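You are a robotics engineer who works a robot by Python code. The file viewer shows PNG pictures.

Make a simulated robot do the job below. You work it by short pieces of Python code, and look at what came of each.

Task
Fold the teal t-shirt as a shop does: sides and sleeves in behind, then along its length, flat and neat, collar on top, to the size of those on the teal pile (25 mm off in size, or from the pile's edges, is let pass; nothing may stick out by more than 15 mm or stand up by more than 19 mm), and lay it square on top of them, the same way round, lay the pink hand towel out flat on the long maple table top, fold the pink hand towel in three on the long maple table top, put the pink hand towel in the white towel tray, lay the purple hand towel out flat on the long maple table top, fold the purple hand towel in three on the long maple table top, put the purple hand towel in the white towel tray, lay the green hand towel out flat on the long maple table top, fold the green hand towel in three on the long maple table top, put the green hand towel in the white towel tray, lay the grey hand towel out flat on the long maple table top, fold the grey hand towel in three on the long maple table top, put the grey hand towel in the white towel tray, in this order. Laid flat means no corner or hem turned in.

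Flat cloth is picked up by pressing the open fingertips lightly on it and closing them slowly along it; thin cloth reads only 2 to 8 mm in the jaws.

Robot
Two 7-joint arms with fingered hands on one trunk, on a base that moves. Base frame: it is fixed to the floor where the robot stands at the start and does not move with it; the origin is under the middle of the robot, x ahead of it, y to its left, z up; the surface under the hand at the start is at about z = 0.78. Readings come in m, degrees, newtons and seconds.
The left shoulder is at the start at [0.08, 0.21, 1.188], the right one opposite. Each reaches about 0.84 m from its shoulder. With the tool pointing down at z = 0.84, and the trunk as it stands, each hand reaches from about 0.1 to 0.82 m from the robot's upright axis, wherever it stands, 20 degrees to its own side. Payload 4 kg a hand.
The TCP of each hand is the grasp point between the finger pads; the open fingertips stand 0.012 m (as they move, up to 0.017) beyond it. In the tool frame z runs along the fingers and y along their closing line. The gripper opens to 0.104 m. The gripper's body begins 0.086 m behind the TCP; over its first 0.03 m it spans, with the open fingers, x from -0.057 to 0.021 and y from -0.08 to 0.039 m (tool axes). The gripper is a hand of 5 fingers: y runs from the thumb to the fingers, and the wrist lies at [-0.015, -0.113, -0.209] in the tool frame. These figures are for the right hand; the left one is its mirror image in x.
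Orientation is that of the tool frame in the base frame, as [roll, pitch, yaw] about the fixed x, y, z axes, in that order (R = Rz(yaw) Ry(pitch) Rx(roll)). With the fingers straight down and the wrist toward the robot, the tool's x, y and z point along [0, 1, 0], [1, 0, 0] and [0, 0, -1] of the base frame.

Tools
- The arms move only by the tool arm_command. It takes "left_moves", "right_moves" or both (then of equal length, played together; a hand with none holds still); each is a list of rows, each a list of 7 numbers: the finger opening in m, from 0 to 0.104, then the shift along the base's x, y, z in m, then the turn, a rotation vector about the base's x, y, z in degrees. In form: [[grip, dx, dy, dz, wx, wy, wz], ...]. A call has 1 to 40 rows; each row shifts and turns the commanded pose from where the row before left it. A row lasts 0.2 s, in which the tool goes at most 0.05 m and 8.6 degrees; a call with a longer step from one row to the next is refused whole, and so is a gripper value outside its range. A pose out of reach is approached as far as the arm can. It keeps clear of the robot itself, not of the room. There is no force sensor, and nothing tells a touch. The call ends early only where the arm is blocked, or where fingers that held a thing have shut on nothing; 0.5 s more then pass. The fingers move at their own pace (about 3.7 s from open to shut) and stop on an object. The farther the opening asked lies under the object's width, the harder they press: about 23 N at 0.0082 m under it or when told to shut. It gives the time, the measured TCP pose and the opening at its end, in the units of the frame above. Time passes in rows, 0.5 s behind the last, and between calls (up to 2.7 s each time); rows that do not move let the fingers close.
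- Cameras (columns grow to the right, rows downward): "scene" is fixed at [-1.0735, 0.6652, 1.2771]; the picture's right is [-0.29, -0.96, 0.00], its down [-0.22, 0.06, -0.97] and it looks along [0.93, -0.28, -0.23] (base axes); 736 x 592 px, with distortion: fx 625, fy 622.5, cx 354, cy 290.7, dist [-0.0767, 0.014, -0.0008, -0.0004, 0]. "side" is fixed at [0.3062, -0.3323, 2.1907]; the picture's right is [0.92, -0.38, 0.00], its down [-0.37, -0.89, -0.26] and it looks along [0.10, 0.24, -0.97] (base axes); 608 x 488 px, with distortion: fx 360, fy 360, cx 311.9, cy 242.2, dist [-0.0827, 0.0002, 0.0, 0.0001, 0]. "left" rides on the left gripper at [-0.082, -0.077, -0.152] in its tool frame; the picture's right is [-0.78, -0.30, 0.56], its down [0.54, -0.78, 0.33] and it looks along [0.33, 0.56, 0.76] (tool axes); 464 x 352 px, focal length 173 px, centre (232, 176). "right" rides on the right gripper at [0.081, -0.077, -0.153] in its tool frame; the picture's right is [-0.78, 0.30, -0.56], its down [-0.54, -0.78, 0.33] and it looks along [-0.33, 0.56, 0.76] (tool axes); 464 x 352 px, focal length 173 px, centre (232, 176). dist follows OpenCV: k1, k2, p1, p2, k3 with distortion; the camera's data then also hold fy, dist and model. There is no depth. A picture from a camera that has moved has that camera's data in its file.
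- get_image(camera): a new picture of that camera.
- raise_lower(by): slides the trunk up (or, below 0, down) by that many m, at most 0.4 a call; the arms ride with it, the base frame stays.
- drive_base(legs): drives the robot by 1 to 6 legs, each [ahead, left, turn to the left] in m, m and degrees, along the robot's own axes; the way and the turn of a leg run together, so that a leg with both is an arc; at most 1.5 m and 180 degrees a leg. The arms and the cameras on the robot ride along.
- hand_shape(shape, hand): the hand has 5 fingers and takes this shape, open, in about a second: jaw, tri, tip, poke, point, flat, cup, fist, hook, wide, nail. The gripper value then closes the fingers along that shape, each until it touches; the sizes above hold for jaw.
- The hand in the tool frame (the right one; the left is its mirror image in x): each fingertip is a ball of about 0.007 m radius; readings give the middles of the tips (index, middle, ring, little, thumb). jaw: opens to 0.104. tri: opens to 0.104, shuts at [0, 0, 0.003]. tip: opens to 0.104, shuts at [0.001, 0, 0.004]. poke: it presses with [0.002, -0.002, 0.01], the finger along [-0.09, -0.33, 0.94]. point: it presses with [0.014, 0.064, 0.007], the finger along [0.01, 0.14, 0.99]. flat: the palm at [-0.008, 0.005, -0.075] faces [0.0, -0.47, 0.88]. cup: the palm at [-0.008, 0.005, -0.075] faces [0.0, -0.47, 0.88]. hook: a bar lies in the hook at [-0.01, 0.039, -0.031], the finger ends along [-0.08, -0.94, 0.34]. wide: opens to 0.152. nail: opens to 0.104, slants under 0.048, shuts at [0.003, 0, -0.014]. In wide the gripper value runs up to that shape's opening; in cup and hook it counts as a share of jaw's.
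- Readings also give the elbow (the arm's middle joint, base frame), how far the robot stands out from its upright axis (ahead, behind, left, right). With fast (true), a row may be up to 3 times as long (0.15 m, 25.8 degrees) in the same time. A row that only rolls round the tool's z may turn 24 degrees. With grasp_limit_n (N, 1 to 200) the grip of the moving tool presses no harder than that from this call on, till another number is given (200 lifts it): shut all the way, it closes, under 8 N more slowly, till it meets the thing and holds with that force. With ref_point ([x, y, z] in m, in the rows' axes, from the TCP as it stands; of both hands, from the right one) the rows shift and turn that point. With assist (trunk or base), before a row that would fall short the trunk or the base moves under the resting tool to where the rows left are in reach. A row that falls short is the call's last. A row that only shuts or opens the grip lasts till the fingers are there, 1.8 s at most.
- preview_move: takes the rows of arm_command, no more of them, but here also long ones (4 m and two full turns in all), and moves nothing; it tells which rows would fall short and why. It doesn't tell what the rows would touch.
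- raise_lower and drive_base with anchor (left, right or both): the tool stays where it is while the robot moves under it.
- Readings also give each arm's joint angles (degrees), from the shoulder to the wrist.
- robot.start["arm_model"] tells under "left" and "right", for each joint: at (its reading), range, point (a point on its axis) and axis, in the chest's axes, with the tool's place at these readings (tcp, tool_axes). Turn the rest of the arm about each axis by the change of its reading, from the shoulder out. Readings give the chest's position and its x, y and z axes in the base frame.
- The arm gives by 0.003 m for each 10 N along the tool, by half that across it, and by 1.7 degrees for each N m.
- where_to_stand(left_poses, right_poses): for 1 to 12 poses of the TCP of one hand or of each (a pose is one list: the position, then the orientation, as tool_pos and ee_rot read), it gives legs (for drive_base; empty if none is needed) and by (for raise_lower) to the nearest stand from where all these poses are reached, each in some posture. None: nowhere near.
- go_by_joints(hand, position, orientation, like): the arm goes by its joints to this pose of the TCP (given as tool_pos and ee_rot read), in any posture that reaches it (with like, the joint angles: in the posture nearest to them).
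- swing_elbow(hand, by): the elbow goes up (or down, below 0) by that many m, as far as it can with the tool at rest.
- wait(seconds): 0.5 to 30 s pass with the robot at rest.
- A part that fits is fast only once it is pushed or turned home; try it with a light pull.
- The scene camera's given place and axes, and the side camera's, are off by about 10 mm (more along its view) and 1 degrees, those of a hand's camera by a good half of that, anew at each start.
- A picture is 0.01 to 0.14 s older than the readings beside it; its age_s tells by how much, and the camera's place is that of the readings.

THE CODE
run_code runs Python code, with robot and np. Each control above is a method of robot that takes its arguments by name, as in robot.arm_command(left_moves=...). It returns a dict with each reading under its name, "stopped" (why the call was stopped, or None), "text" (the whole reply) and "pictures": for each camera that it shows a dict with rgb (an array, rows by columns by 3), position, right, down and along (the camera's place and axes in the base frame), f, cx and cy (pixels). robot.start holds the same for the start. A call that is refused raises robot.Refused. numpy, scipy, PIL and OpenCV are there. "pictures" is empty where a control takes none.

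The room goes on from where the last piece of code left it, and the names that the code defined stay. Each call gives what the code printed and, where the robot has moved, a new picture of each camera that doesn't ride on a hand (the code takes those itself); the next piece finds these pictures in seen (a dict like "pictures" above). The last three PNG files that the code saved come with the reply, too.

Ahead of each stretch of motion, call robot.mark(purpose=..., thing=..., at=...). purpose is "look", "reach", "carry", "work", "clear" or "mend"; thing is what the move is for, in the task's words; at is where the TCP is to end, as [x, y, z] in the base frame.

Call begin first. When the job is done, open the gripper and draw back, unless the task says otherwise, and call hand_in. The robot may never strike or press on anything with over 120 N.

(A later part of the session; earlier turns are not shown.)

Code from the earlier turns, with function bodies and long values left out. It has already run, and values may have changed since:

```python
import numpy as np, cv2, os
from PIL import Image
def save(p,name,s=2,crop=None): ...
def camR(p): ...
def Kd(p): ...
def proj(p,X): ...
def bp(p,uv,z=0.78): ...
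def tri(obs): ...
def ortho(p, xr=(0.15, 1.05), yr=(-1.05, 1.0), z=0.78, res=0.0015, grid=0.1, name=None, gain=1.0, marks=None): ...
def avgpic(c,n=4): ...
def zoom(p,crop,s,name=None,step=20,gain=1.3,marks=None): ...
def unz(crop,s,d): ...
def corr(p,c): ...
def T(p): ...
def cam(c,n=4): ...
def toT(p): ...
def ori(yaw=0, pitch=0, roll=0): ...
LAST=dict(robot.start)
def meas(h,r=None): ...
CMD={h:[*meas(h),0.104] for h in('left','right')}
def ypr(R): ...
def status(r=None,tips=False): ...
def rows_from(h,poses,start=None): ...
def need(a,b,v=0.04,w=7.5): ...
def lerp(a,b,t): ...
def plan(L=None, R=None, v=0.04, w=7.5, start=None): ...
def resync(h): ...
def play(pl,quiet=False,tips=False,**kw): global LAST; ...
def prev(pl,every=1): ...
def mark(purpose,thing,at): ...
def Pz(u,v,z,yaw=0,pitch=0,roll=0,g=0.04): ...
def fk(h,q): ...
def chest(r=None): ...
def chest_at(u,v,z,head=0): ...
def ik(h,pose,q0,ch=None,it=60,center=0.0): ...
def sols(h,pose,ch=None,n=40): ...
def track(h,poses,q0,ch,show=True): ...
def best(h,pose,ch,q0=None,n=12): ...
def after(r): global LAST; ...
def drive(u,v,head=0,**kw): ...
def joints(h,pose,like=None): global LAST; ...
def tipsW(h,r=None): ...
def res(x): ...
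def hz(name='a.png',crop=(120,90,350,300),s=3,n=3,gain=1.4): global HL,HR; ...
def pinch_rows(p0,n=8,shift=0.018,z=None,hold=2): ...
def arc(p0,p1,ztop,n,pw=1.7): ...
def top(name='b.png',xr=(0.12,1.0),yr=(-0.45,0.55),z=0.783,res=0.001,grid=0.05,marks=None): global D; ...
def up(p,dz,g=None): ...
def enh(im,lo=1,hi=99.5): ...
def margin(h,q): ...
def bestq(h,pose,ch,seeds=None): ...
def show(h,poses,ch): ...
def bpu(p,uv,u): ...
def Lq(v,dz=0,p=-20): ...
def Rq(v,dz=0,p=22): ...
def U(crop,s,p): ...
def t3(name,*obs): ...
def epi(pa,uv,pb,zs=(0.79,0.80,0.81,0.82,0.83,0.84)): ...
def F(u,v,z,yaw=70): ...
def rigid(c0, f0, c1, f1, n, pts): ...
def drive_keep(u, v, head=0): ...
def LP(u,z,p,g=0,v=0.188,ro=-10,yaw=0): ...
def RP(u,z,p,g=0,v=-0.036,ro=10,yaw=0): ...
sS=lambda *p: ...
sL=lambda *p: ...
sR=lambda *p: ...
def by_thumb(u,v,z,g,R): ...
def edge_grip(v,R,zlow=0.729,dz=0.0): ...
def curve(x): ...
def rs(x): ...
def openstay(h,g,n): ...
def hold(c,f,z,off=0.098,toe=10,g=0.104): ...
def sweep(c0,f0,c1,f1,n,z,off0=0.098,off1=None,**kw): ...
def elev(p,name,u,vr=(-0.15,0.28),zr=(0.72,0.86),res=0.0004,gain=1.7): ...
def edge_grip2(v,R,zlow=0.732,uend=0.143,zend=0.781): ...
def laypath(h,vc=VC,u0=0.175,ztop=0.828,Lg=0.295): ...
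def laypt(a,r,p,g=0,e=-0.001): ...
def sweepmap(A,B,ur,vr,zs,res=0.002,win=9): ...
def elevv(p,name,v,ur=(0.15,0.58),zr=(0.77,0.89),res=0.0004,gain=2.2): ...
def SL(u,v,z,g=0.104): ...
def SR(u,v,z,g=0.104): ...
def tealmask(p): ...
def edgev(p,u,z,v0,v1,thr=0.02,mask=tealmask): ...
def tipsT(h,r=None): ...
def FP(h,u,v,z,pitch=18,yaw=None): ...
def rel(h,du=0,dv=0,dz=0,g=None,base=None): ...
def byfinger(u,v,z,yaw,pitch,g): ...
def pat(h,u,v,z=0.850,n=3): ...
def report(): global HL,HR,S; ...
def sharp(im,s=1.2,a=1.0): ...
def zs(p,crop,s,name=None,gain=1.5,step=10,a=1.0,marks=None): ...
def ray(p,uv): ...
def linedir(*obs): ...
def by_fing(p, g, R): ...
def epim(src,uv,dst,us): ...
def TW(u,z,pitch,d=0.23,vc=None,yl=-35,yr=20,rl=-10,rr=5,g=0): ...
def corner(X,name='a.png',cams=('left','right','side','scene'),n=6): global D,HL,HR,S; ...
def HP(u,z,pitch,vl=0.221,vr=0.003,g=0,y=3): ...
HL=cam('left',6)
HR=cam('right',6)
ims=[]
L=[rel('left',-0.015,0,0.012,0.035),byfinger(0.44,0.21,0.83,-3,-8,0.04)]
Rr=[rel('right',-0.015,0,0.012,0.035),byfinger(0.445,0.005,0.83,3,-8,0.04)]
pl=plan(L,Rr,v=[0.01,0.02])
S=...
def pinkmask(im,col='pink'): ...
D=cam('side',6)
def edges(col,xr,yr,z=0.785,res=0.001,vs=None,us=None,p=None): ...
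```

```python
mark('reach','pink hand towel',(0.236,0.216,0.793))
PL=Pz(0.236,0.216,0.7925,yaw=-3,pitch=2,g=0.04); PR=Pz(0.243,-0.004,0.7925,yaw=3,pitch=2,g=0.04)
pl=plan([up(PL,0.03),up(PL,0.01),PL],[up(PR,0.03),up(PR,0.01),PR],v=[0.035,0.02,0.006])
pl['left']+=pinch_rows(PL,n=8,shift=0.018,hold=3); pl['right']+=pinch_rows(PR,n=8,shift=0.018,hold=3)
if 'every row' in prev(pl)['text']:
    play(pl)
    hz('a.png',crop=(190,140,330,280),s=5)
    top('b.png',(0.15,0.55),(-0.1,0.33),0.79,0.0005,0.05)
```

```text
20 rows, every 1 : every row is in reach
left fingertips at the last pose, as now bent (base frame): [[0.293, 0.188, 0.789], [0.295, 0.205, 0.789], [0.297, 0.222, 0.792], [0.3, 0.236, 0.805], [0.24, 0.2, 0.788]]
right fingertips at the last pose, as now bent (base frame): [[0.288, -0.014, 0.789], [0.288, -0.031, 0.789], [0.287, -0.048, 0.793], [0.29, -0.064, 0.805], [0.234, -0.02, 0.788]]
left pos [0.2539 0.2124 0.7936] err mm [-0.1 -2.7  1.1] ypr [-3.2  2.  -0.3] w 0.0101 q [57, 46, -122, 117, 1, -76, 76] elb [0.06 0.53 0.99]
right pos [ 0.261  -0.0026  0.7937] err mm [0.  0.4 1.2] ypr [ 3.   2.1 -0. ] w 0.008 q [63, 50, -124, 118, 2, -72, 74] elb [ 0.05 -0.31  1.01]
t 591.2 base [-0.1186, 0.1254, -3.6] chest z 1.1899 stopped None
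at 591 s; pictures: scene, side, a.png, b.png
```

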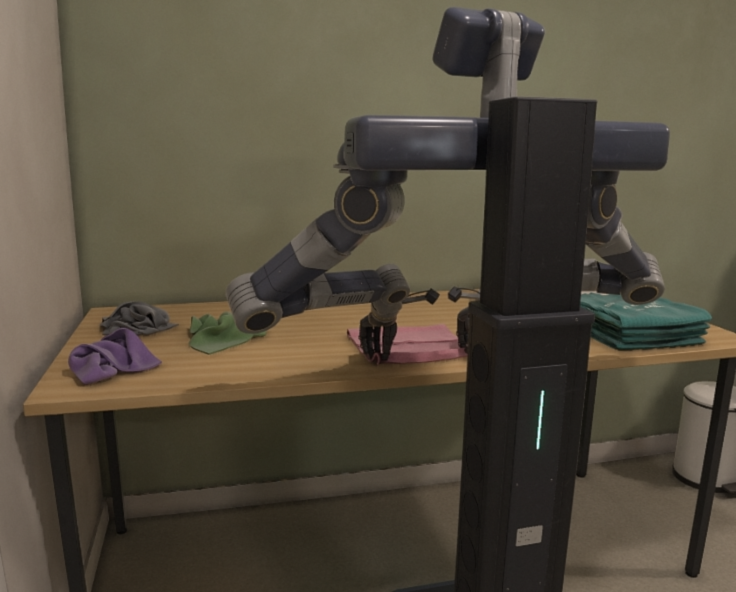

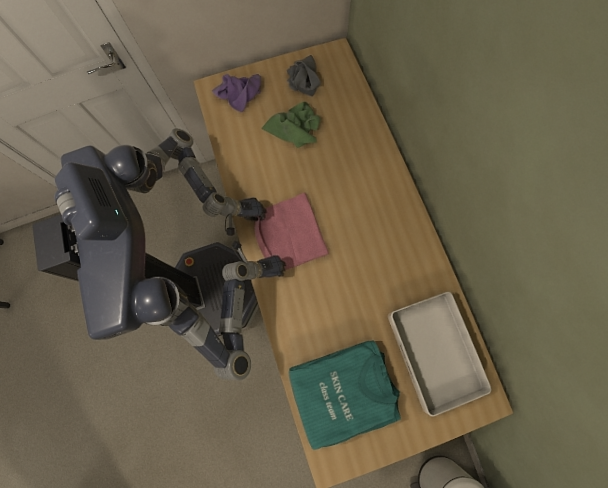

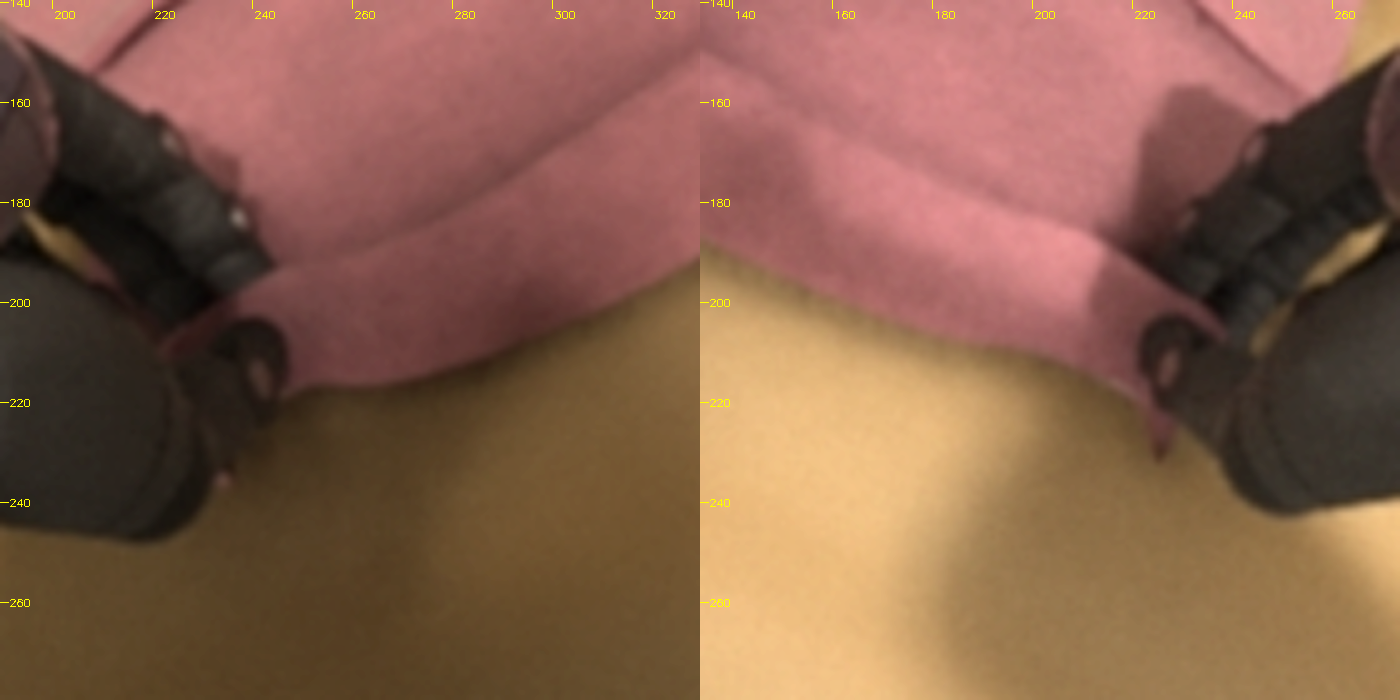

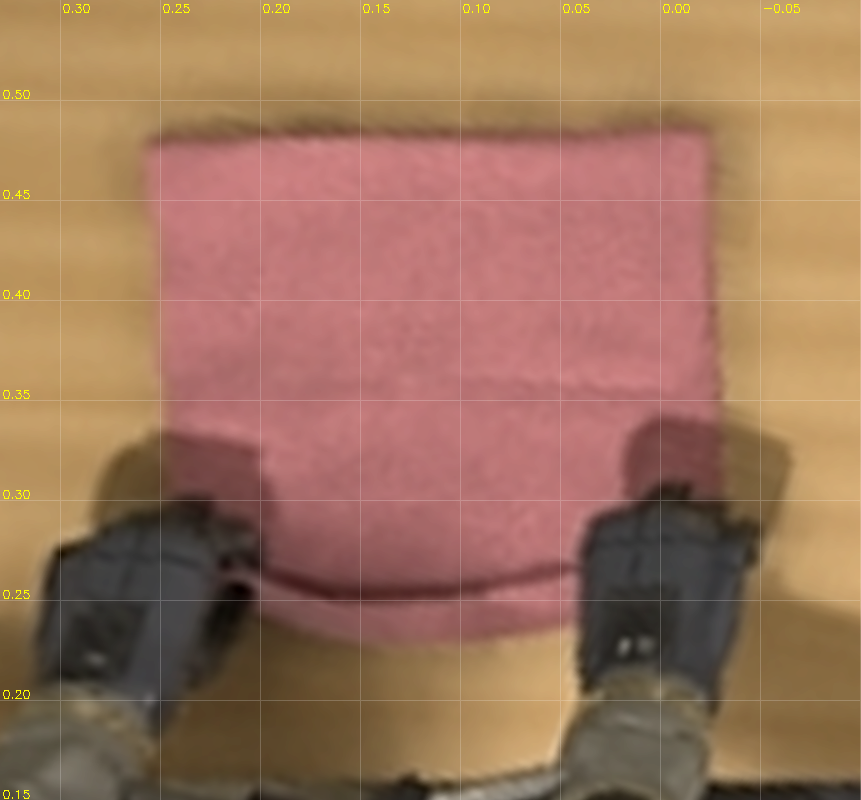

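```python
mark('work','pink hand towel',(0.44,0.224,0.812))
P=[(0.264,0.82,0),(0.295,0.852,-5),(0.34,0.866,-12),(0.39,0.855,-20),(0.425,0.83,-27),(0.44,0.813,-30)]
L=[Pz(u,0.215+0.010*(u-0.254)/0.186,z,yaw=-3,pitch=p,g=0) for u,z,p in P]
Rr=[Pz(u+0.005,-0.003+0.006*(u-0.254)/0.186,z,yaw=3,pitch=p,g=0) for u,z,p in P]
pl=plan(L,Rr,v=[0.018,0.02,0.02,0.02,0.016,0.012])
if 'every row' in prev(pl)['text']:
    play(pl)
    hz('a.png',crop=(170,130,400,352),s=3)
    top('b.png',(0.15,0.55),(-0.1,0.33),0.795,0.0005,0.05)
    S=cam('scene',6); zs(S,(335,295,465,360),9,'c.png',gain=1.5)
```

```text
16 rows, every 1 : every row is in reach
left fingertips at the last pose, as now bent (base frame): [[0.462, 0.188, 0.802], [0.463, 0.205, 0.804], [0.463, 0.222, 0.808], [0.473, 0.236, 0.818], [0.452, 0.193, 0.814]]
right fingertips at the last pose, as now bent (base frame): [[0.454, -0.021, 0.803], [0.453, -0.037, 0.805], [0.45, -0.054, 0.81], [0.457, -0.069, 0.819], [0.442, -0.024, 0.814]]
left pos [0.4408 0.2231 0.8119] err mm [ 0.8 -1.9 -1.1] ypr [ -2.9 -29.9   0.2] w 0.0084 q [16, 65, -74, 53, 56, -81, 32] elb [0.21 0.42 1.06]
right pos [0.4462 0.0024 0.8121] err mm [ 1.2 -0.6 -0.9] ypr [  3.1 -29.8   0. ] w 0.0046 q [18, 67, -78, 53, 60, -79, 31] elb [ 0.21 -0.19  1.07]
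t 595.1 base [-0.1186, 0.1254, -3.6] chest z 1.1903 stopped None
at 595 s; pictures: scene, side, a.png, b.png, c.png
```

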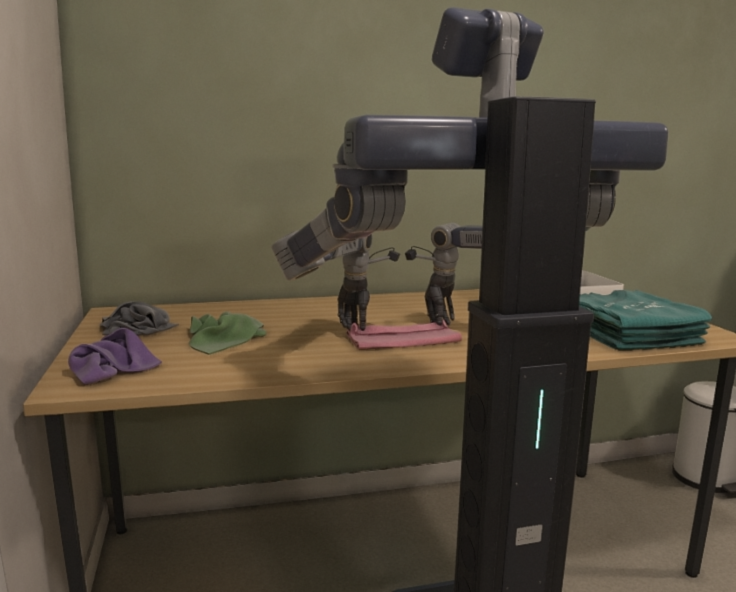

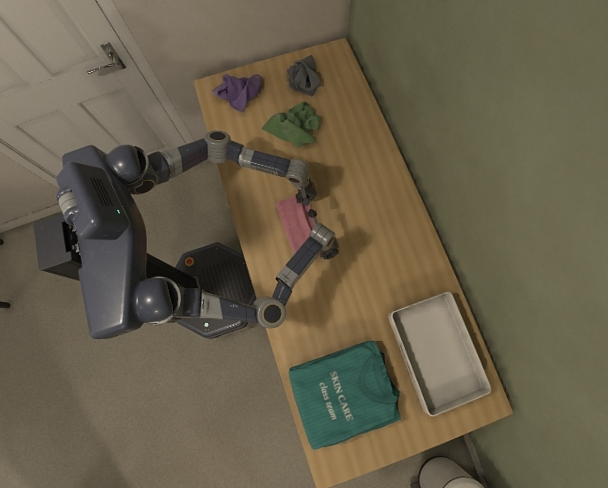

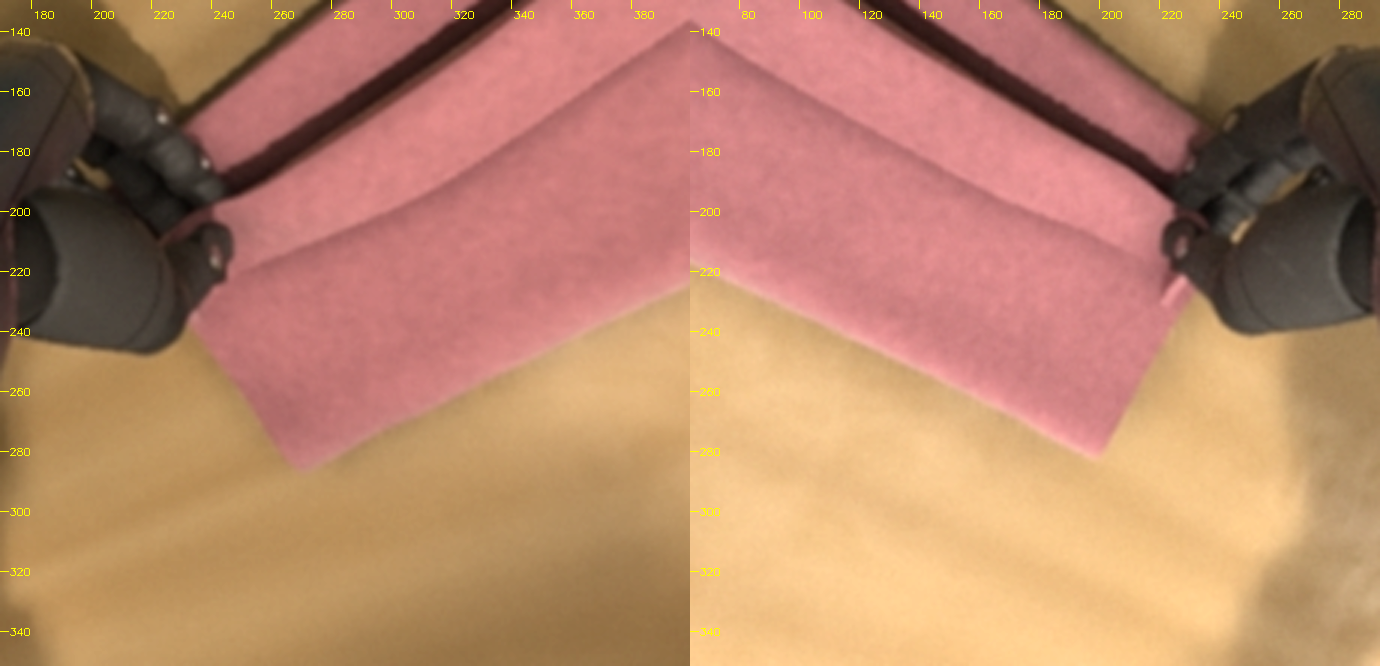

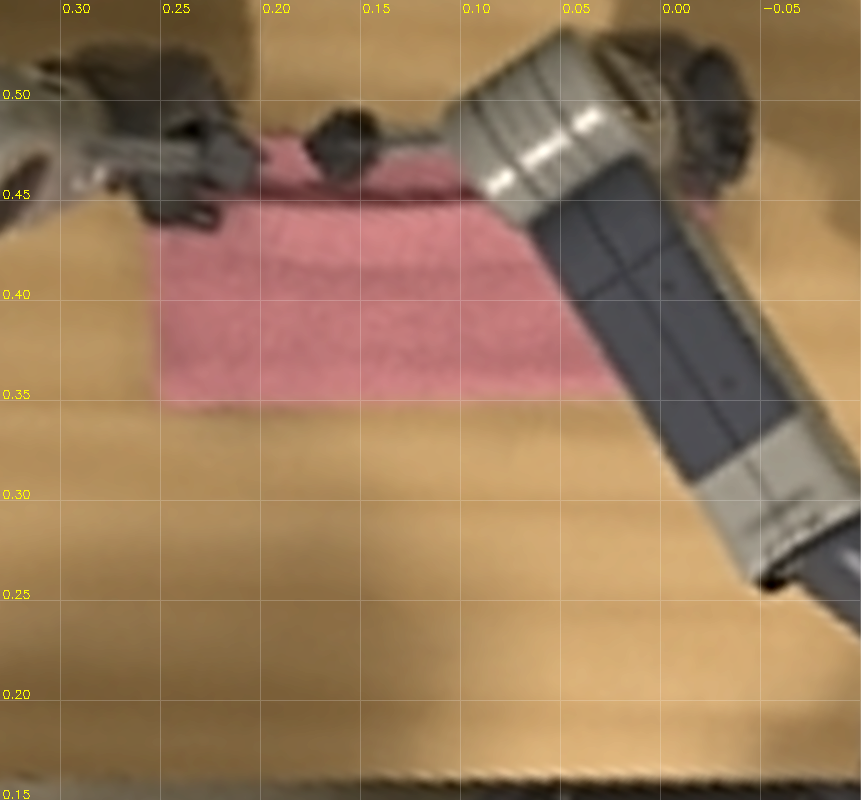

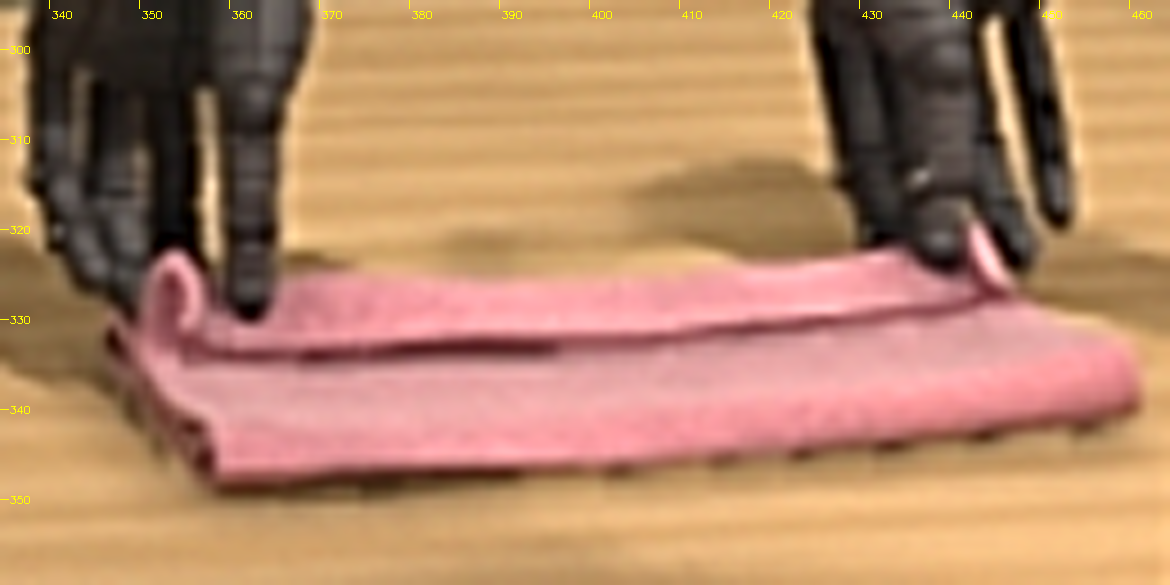

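```python
mark('clear','pink hand towel',(0.41,0.24,0.87))
pl={h:[(np.array(CMD[h][0])+np.array([-0.002,0,0.001])*(i+1)/5-CMD[h][1][:,1]*0.015*(i+1)/5,CMD[h][1],0.03*(i+1)/5) for i in range(5)] for h in('left','right')}
st={h:pl[h][-1] for h in pl}
L=[(st['left'][0]+np.array([0.02,0,0.014]),st['left'][1],0.035),Pz(0.455,0.23,0.87,yaw=-25,pitch=-15,g=0.04),Pz(0.415,0.235,0.88,yaw=-88,pitch=2,g=0.05)]
Rr=[(st['right'][0]+np.array([0.02,0,0.014]),st['right'][1],0.035),Pz(0.46,-0.005,0.87,yaw=25,pitch=-15,g=0.04),Pz(0.418,-0.008,0.88,yaw=92,pitch=2,g=0.05)]
p2=plan(L,Rr,v=[0.01,0.02,0.03],start=st)
for h in pl: pl[h]+=p2[h]
if 'every row' in prev(pl)['text']:
    play(pl)
    hz('a.png',crop=(170,60,464,352),s=2.3)
    top('b.png',(0.25,0.60),(-0.1,0.33),0.795,0.0005,0.05)
    S=cam('scene',6); zs(S,(335,295,465,360),9,'c.png',gain=1.5)
print(T(bp(S,(695,572),0.0)),T(bp(S,(584,476),0.0)))
print({k:v for k,v in LAST.items() if 'stands' in k or 'out' in k})
```

```text
22 rows, every 1 : every row is in reach
left fingertips at the last pose, as now bent (base frame): [[0.422, 0.193, 0.876], [0.439, 0.195, 0.877], [0.456, 0.199, 0.879], [0.471, 0.198, 0.892], [0.427, 0.209, 0.879]]
right fingertips at the last pose, as now bent (base frame): [[0.412, -0.022, 0.875], [0.429, -0.028, 0.878], [0.446, -0.031, 0.88], [0.461, -0.03, 0.892], [0.414, -0.038, 0.88]]
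left pos [0.4157 0.2334 0.879 ] err mm [ 0.7 -1.6 -1. ] ypr [-88.    2.1   0. ] w 0.049 q [34, 62, -68, 66, 91, -79, -66] elb [0.16 0.49 1.04]
right pos [ 0.4197 -0.0078  0.8792] err mm [ 1.7  0.2 -0.8] ypr [92.  2. -0.] w 0.0486 q [34, 64, -70, 62, 95, -81, -71] elb [ 0.17 -0.26  1.05]
t 600.1 base [-0.1186, 0.1254, -3.6] chest z 1.1891 stopped None
[[ 0.24331856 -0.80156158  0.        ]] [[ 0.85657362 -0.79329318  0.        ]]
{"left joints allow a turn about the tool's z of": [100.0, -150.0], "right joints allow a turn about the tool's z of": [230.0, -90.0], 'stands out': [0.61, 0.27, 0.45, 0.45]}
at 600 s; pictures: scene, side, a.png, b.png, c.png
```

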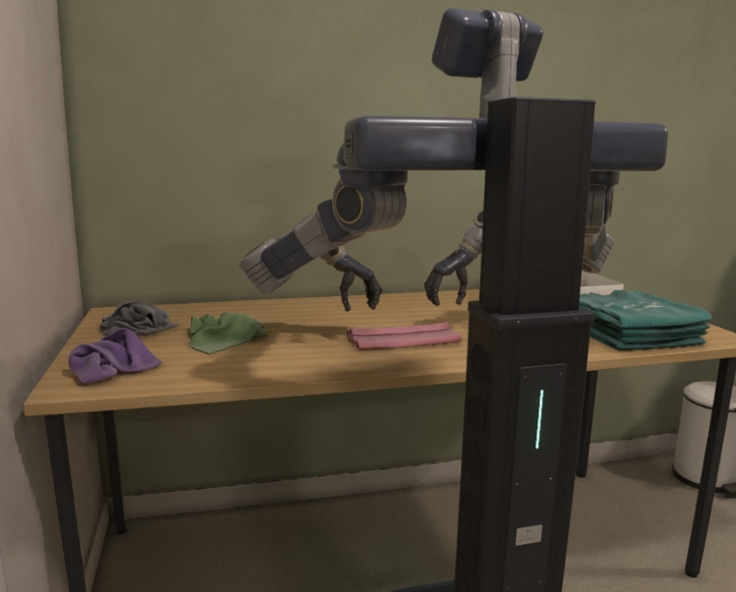

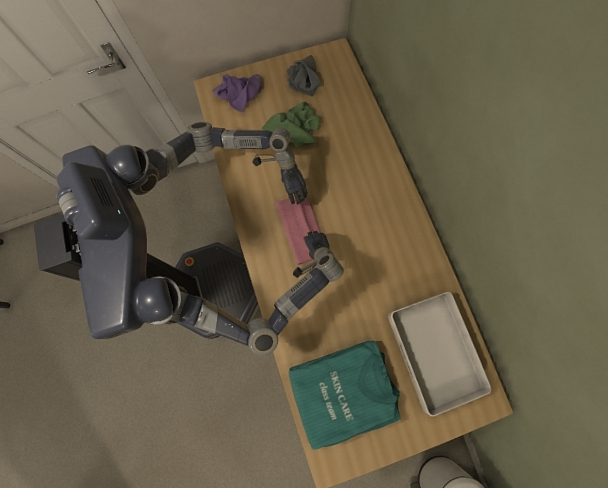

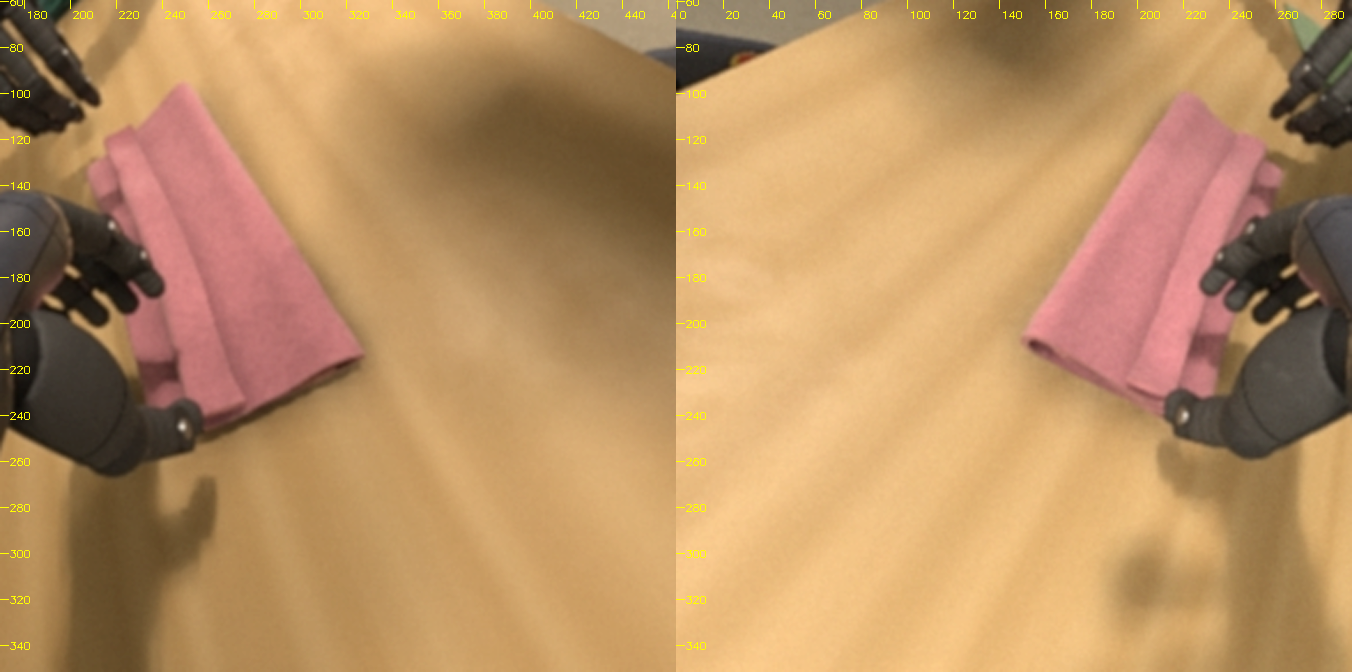

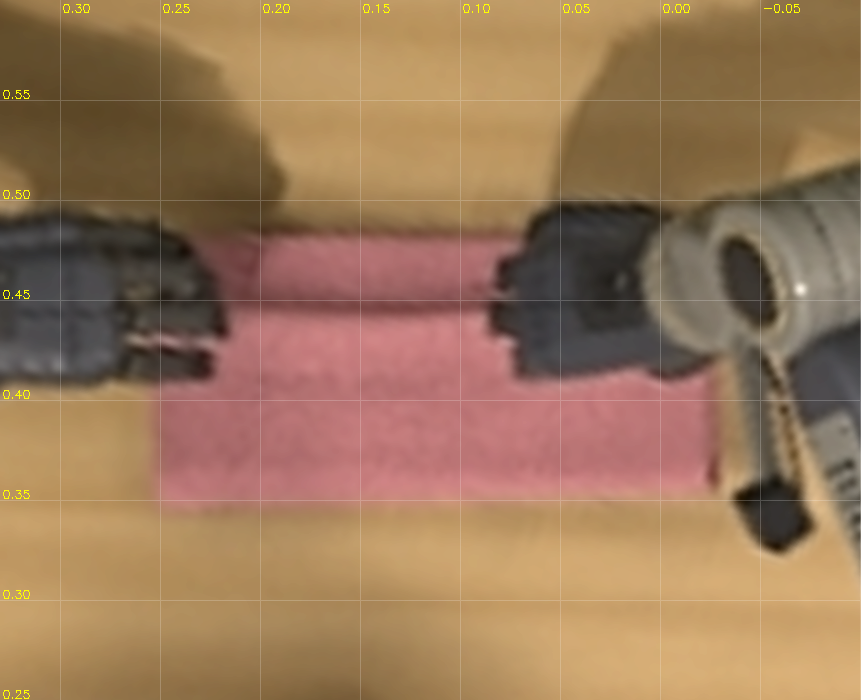

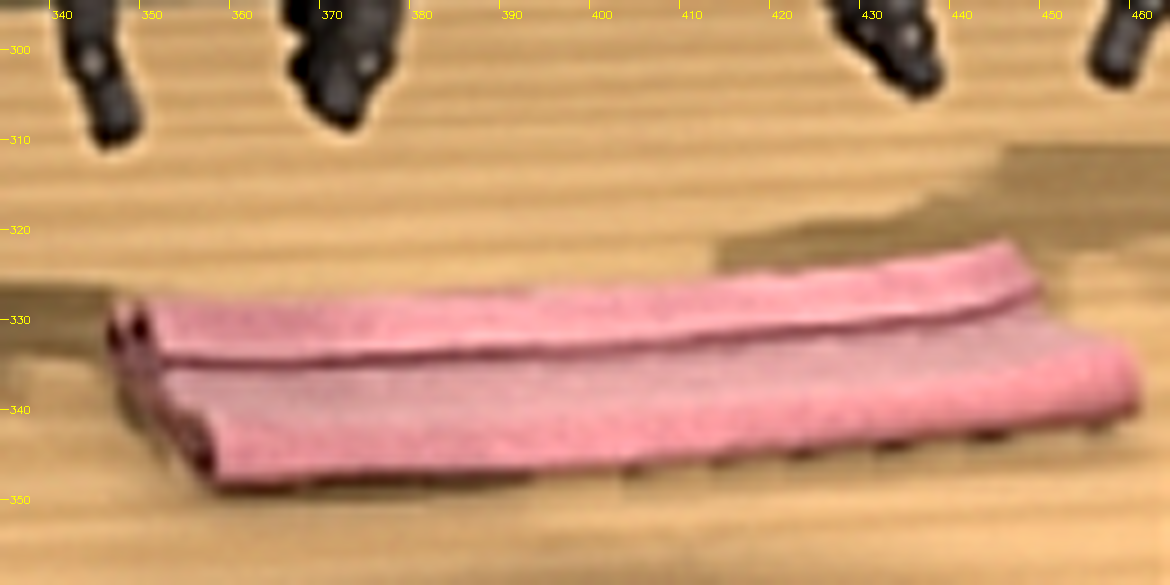

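```python
mark('mend','pink hand towel',(0.47,0.20,0.83))
RLm=ori(-88,22,0);RRm=ori(92,22,0)
P=[(0.39,0.83),(0.392,0.8035),(0.425,0.8035),(0.452,0.809),(0.472,0.82),(0.48,0.845)]
L=[by_thumb(u,0.212,z,0.04,RLm) for u,z in P]; Rr=[by_thumb(u+0.005,0.015,z,0.04,RRm) for u,z in P]
pl=plan(L,Rr,v=[0.025,0.012,0.009,0.009,0.009,0.015])
if 'every row' in prev(pl)['text']:
    play(pl)
    hz('a.png',crop=(170,60,464,352),s=2.3)
    S=cam('scene',6); zs(S,(335,295,465,360),9,'c.png',gain=1.5)
```

```text
19 rows, every 1 : every row is in reach
left fingertips at the last pose, as now bent (base frame): [[0.485, 0.126, 0.866], [0.501, 0.125, 0.866], [0.518, 0.125, 0.869], [0.534, 0.128, 0.882], [0.493, 0.186, 0.843]]
right fingertips at the last pose, as now bent (base frame): [[0.482, 0.039, 0.866], [0.499, 0.039, 0.866], [0.515, 0.037, 0.87], [0.53, 0.034, 0.882], [0.486, -0.021, 0.843]]
left pos [0.4809 0.1863 0.8576] err mm [ 0.1 -1.8 -0.3] ypr [-88.1  22.    0. ] w 0.0399 q [18, 61, -54, 33, 106, -78, -91] elb [0.19 0.43 1.03]
right pos [0.4853 0.0388 0.8571] err mm [ 1.2 -0.1 -0.8] ypr [92.2 21.9 -0.1] w 0.0403 q [16, 65, -56, 24, 109, -83, -98] elb [ 0.21 -0.18  1.05]
t 605.1 base [-0.1186, 0.1254, -3.6] chest z 1.19 stopped None
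at 605 s; pictures: scene, side, a.png, c.png
```

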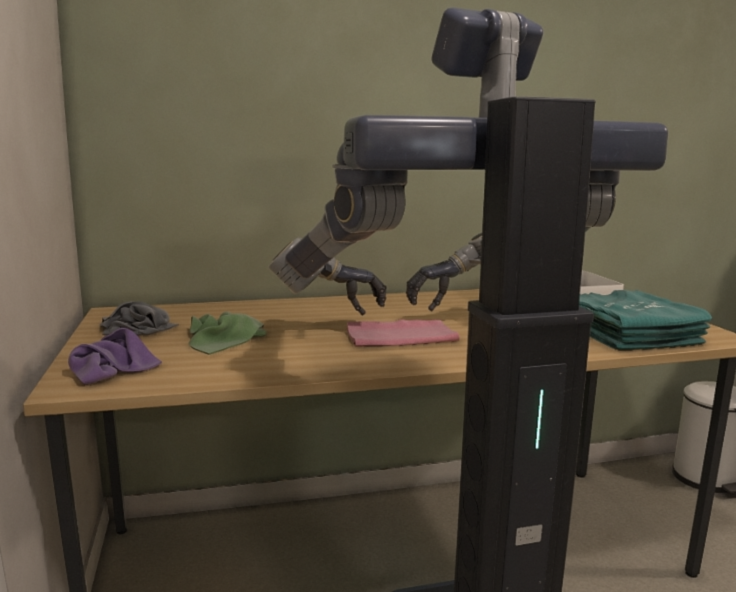

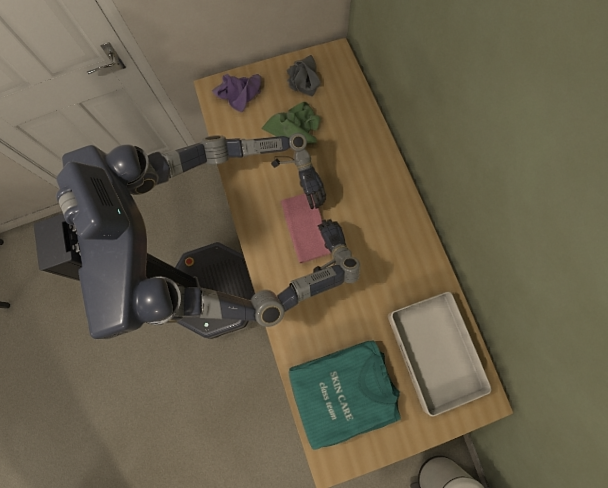

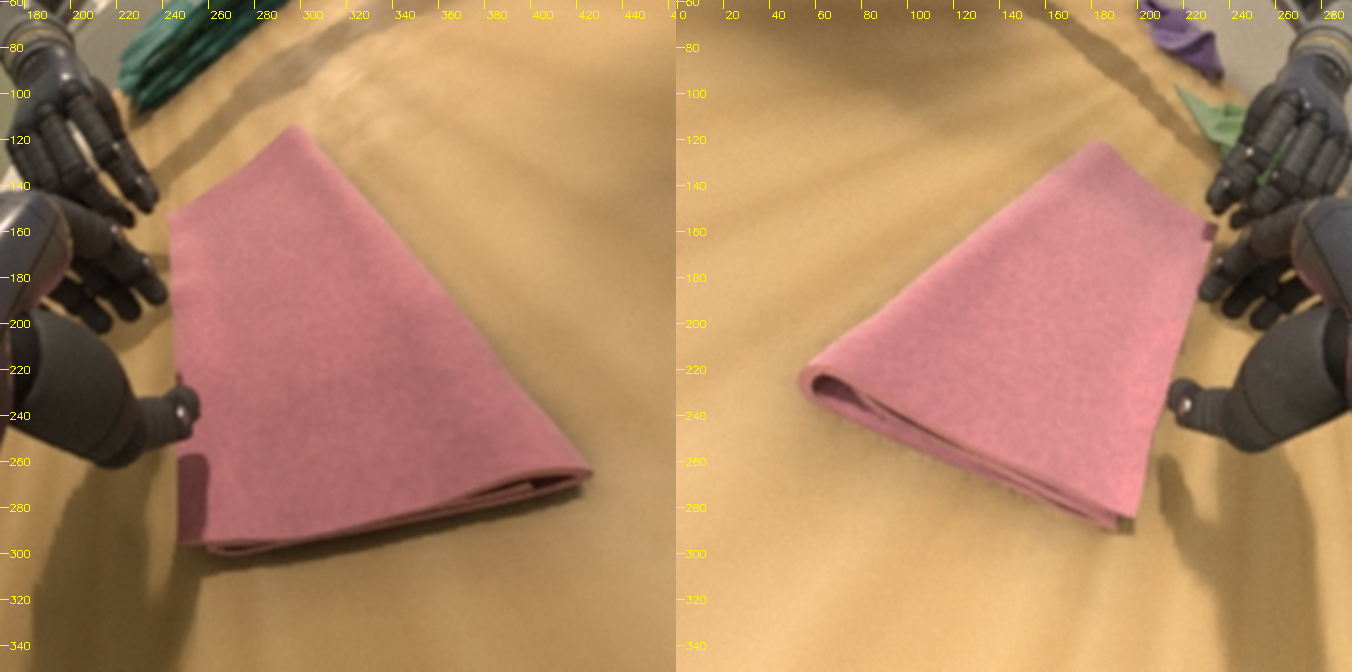

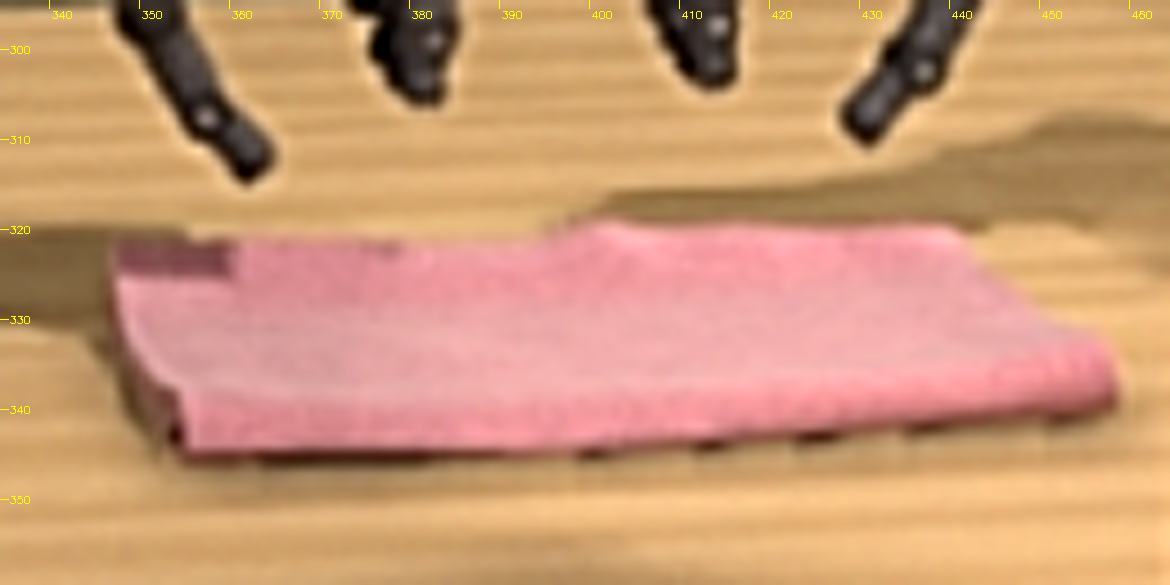

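```python
top('b.png',(0.28,0.58),(-0.1,0.33),0.80,0.0005,0.05)
t3('far right top',(HL,(242,153)),(HR,(199,284)),(S,(441,320)))
t3('far left top',(HL,(246,296)),(HR,(236,158)),(S,(347,321.5)))
t3('near left fold',(HL,(427,265)),(HR,(185,121)))
t3('near right fold',(HL,(297,115)),(HR,(54,222)))
print(T(bp(HR,(54,226),0.792)),T(bp(HL,(426,267),0.792)),T(bp(HL,(262,299),0.79)),T(bp(HR,(190,288),0.79)))
zs(HR,(40,200,220,310),6,'a.png',gain=1.5)
```

```text
far right top [ 0.498 -0.02   0.799] [[0.2, 0.2], [-0.2, 0.2], [0.0, -0.3]]
far left top [0.514 0.247 0.806] [[0.2, 0.5], [-0.1, 0.1], [0.1, -0.1]]
near left fold [0.377 0.258 0.797] [[-6.2, 2.0], [-1.3, -1.3]]
near right fold [ 0.366 -0.021  0.799] [[0.7, -0.7], [2.2, 1.2]]
[[ 0.36433591 -0.02080671  0.792     ]] [[0.37351998 0.2576473  0.792     ]] [[0.50582435 0.24794114 0.79      ]] [[ 0.49388454 -0.02282996  0.79      ]]
at 605 s; pictures: b.png, a.png
```

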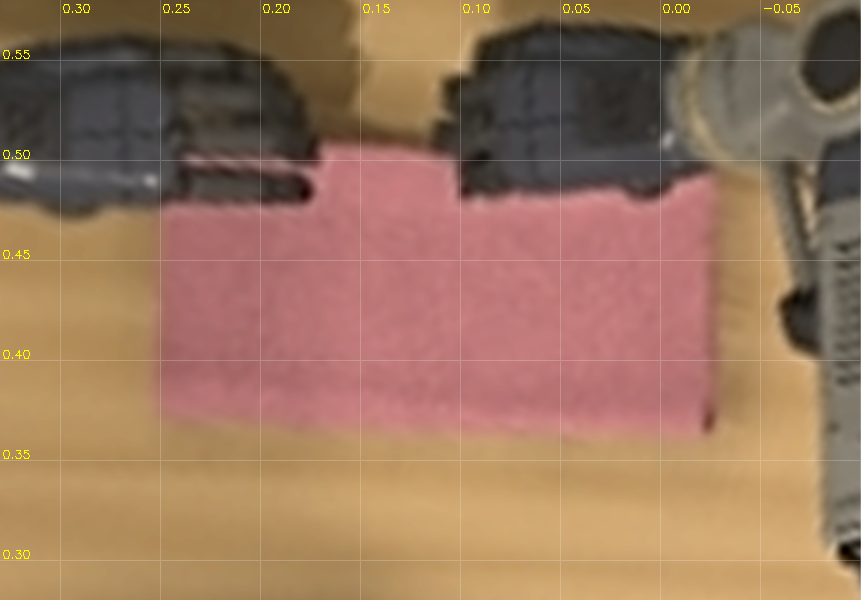

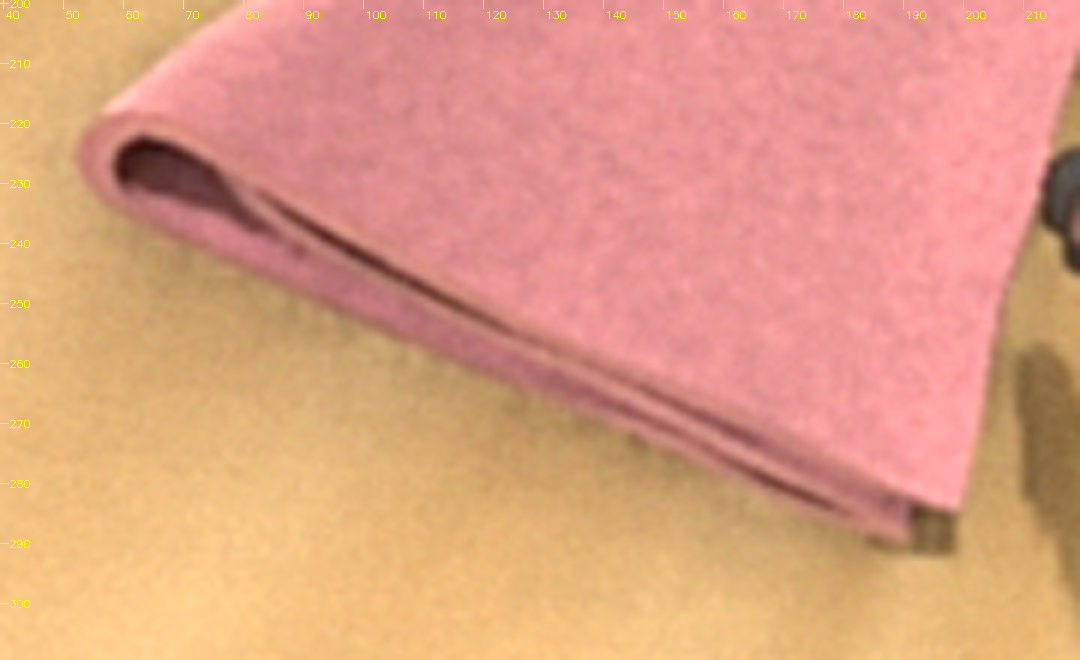

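```python
mark('reach','pink hand towel',(0.438,0.21,0.80))
def endpinch(h,u,vend,yaw,zf=0.7965,g0=0.06,p0=9,p1=15,gs=0.02):
    sg=1 if h=='left' else -1
    f=np.array([u,vend-sg*(g0+0.014-0.006),zf])
    pre=[by_fing(f+[0,sg*0.006,0.04],g0,ori(yaw,p0,0)),by_fing(f+[0,sg*0.003,0.012],g0,ori(yaw,p0,0)),by_fing(f,g0,ori(yaw,p0,0))]
    rows=[]
    n=int(round(g0/0.005))
    for i in range(n):
        g=max(0,g0-0.005*(i+1)); ge=max(g,gs); k=(g0-ge)/(g0-gs)
        p,R,_=by_fing(f,ge,ori(yaw,p0+(p1-p0)*k,0)); rows.append((p,R,g))
    return pre,rows+[rows[-1]]*2
aL,bL=endpinch('left',0.438,0.254,-92); aR,bR=endpinch('right',0.428,-0.023,88)
pl=plan(aL,aR,v=[0.025,0.015,0.006]); pl['left']+=bL; pl['right']+=bR
for p,R,g in(aL[-1],bL[7]): print(np.round(p+R@np.array([0,-(max(g,0.02)/2+0.007),0.003]),4))
if 'every row' in prev(pl)['text']:
    play(pl,tips=True)
    hz('a.png',crop=(170,110,400,300),s=3)
    S=cam('scene',6); zs(S,(335,295,465,360),9,'c.png',gain=1.5)
```

```text
[0.4406 0.2592 0.7859]
[0.4392 0.2191 0.7887]
22 rows, every 1 : every row is in reach
left fingertips at the last pose, as now bent (base frame): [[0.442, 0.148, 0.799], [0.459, 0.146, 0.799], [0.474, 0.144, 0.802], [0.489, 0.144, 0.815], [0.453, 0.2, 0.786]]
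right fingertips at the last pose, as now bent (base frame): [[0.426, 0.028, 0.799], [0.443, 0.027, 0.799], [0.46, 0.025, 0.803], [0.474, 0.021, 0.815], [0.427, -0.025, 0.786]]
left pos [0.4384 0.2014 0.7977] err mm [-0.2 -2.1  1.7] ypr [-92.1  15.3   0.3] w 0.0147 q [23, 55, -61, 40, 100, -76, -93] elb [0.17 0.44 1.01]
   tips [[-0.0062, 0.0164, 0.0041], [0.0112, 0.0174, 0.0034], [0.0276, 0.0124, 0.0009], [0.0435, 0.0117, -0.0125], [-0.0024, -0.0049, -0.0005]] low z [0.791  0.7921 0.7932 0.8061 0.7899]
right pos [0.4273 0.0283 0.7974] err mm [-0.1  0.8  1.4] ypr [87.9 15.3 -0.2] w 0.0157 q [30, 52, -65, 49, 100, -72, -87] elb [ 0.15 -0.22  1.  ]
   tips [[0.0052, 0.0155, 0.0041], [-0.0123, 0.0161, 0.0031], [-0.0274, 0.012, 0.0009], [-0.0431, 0.014, -0.0116], [0.0027, -0.0057, 0.0006]] low z [0.7905 0.7917 0.7928 0.8054 0.7883]
t 610.1 base [-0.1186, 0.1254, -3.6] chest z 1.1905 stopped None
at 610 s; pictures: scene, side, a.png, c.png
```

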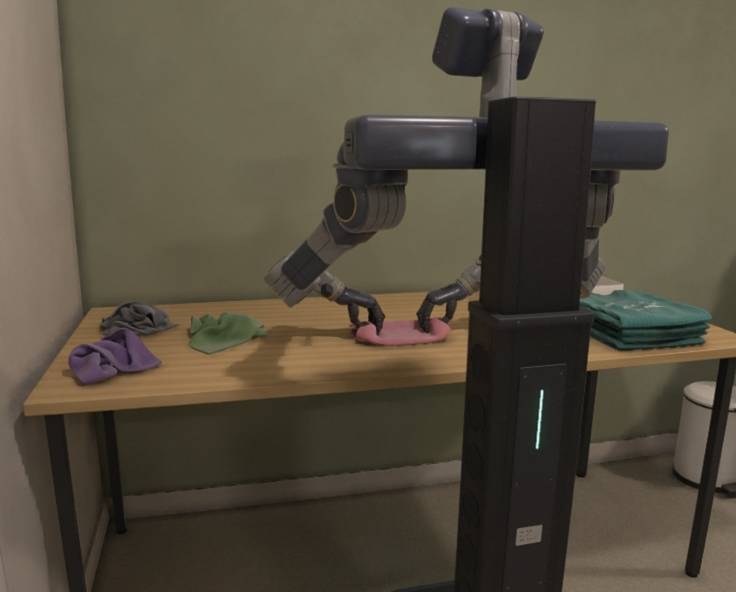

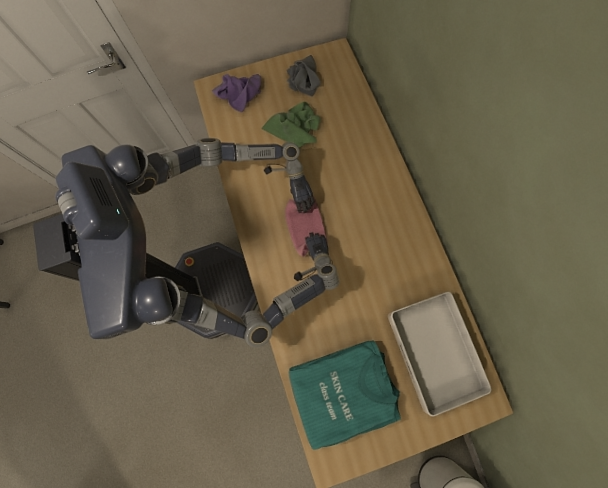

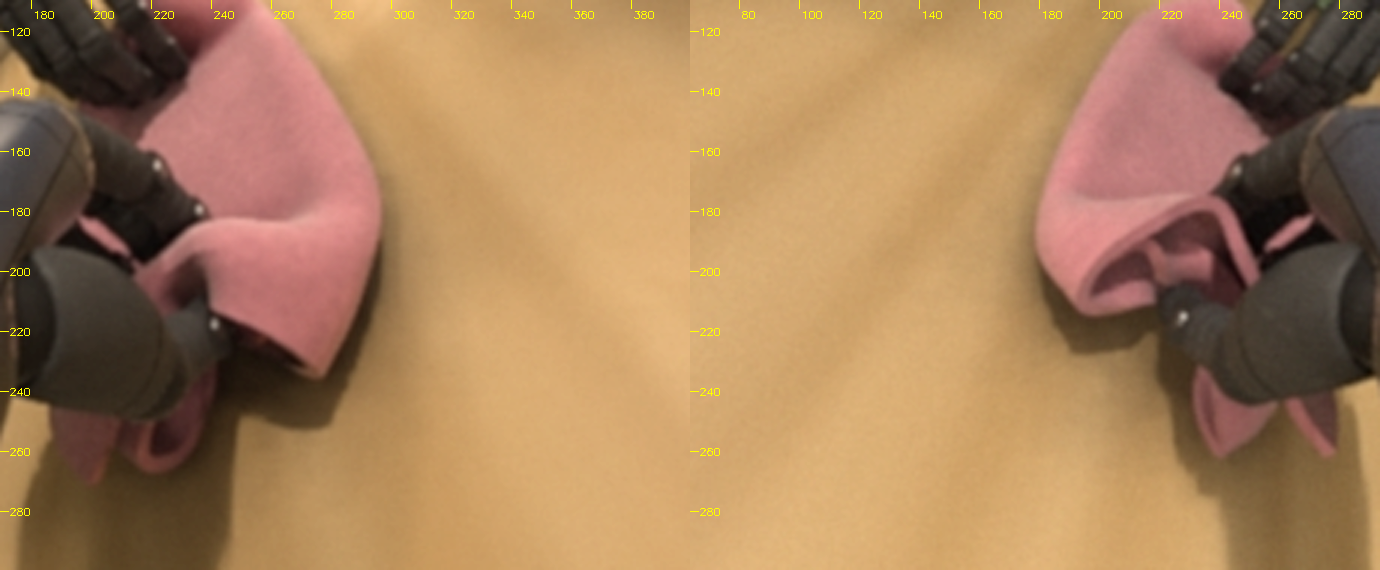

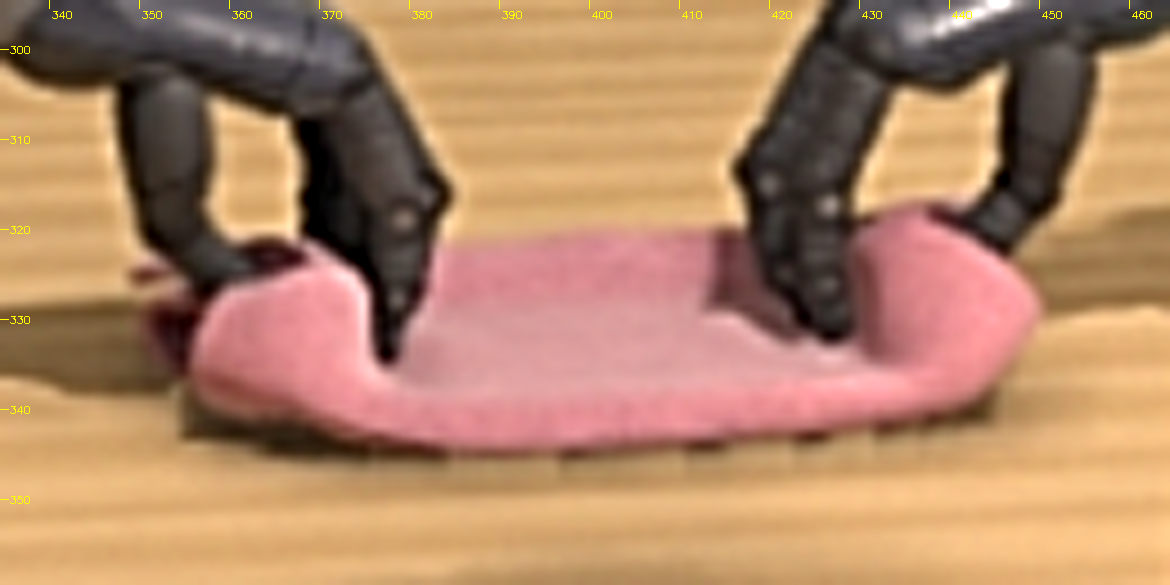

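```python
mark('carry','pink hand towel',(0.735,-0.43,0.82))
L=[rel('left',0,0.002,0.03),Pz(0.44,0.207,0.95,yaw=-90,pitch=5,g=0)]
Rr=[rel('right',0,-0.002,0.03),Pz(0.44,0.024,0.95,yaw=90,pitch=5,g=0)]
play(plan(L,Rr,v=[0.012,0.03]))
hz('a.png',crop=(150,90,400,300),s=2.7)
S=cam('scene',6); zs(S,(335,245,465,330),9,'c.png',gain=1.5)
top('b.png',(0.5,0.95),(-0.8,-0.25),0.844,0.0006,0.05)
for bu,bv in[(0.10,-0.46),(0.12,-0.46),(0.12,-0.50)]:
    ch=chest_at(bu,bv,1.19,0)
    for h,v,y in[('left',-0.428,-90),('right',-0.61,90)]:
        m,q,pts=bestq(h,Pz(0.735,v,0.815,yaw=y,pitch=5),ch,seeds=[(20,65,-60)]); print(bu,bv,h,round(m),np.round(q),np.round(pts[3],2))
for uv in[(190,243),(205,243),(236,337),(215,340)]: print(np.round(T(bp(D,uv,0.2)),3))
```

```text
left pos [0.4387 0.2051 0.951 ] err mm [-1.3 -1.9  1. ] ypr [-90.    5.2  -0. ] w 0.0115 q [28, 70, -64, 60, 98, -82, -64] elb [0.19 0.48 1.08]
right pos [0.4397 0.0252 0.9505] err mm [-0.3  1.2  0.5] ypr [90.1  5.3 -0. ] w 0.0123 q [30, 72, -66, 60, 100, -82, -65] elb [ 0.19 -0.25  1.09]
t 612.2 base [-0.1186, 0.1254, -3.6] chest z 1.1908 stopped None
0.1 -0.46 left -2 [ -3.  72. -53.   3.  96. -74. -97.] [ 0.46 -0.25  1.09]
0.1 -0.46 right -4 [   8.   72.  -52.    3.   93.  -81. -105.] [ 0.45 -0.73  1.09]
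0.12 -0.46 left 20 [  5.  66. -58.  22.  95. -73. -88.] [ 0.47 -0.21  1.06]
0.12 -0.46 right 18 [ 16.  66. -55.  20.  93. -81. -97.] [ 0.45 -0.76  1.06]
0.12 -0.5 left 21 [ 10.  66. -58.  23.  95. -75. -90.] [ 0.46 -0.23  1.06]
0.12 -0.5 right 21 [ 13.  65. -55.  23.  92. -78. -93.] [ 0.46 -0.79  1.06]
[[-0.185  0.416  0.2  ]]
[[-0.101  0.387  0.2  ]]
[[-0.075 -0.179  0.2  ]]
[[-0.188 -0.158  0.2  ]]
at 612 s; pictures: scene, side, a.png, c.png, b.png
```

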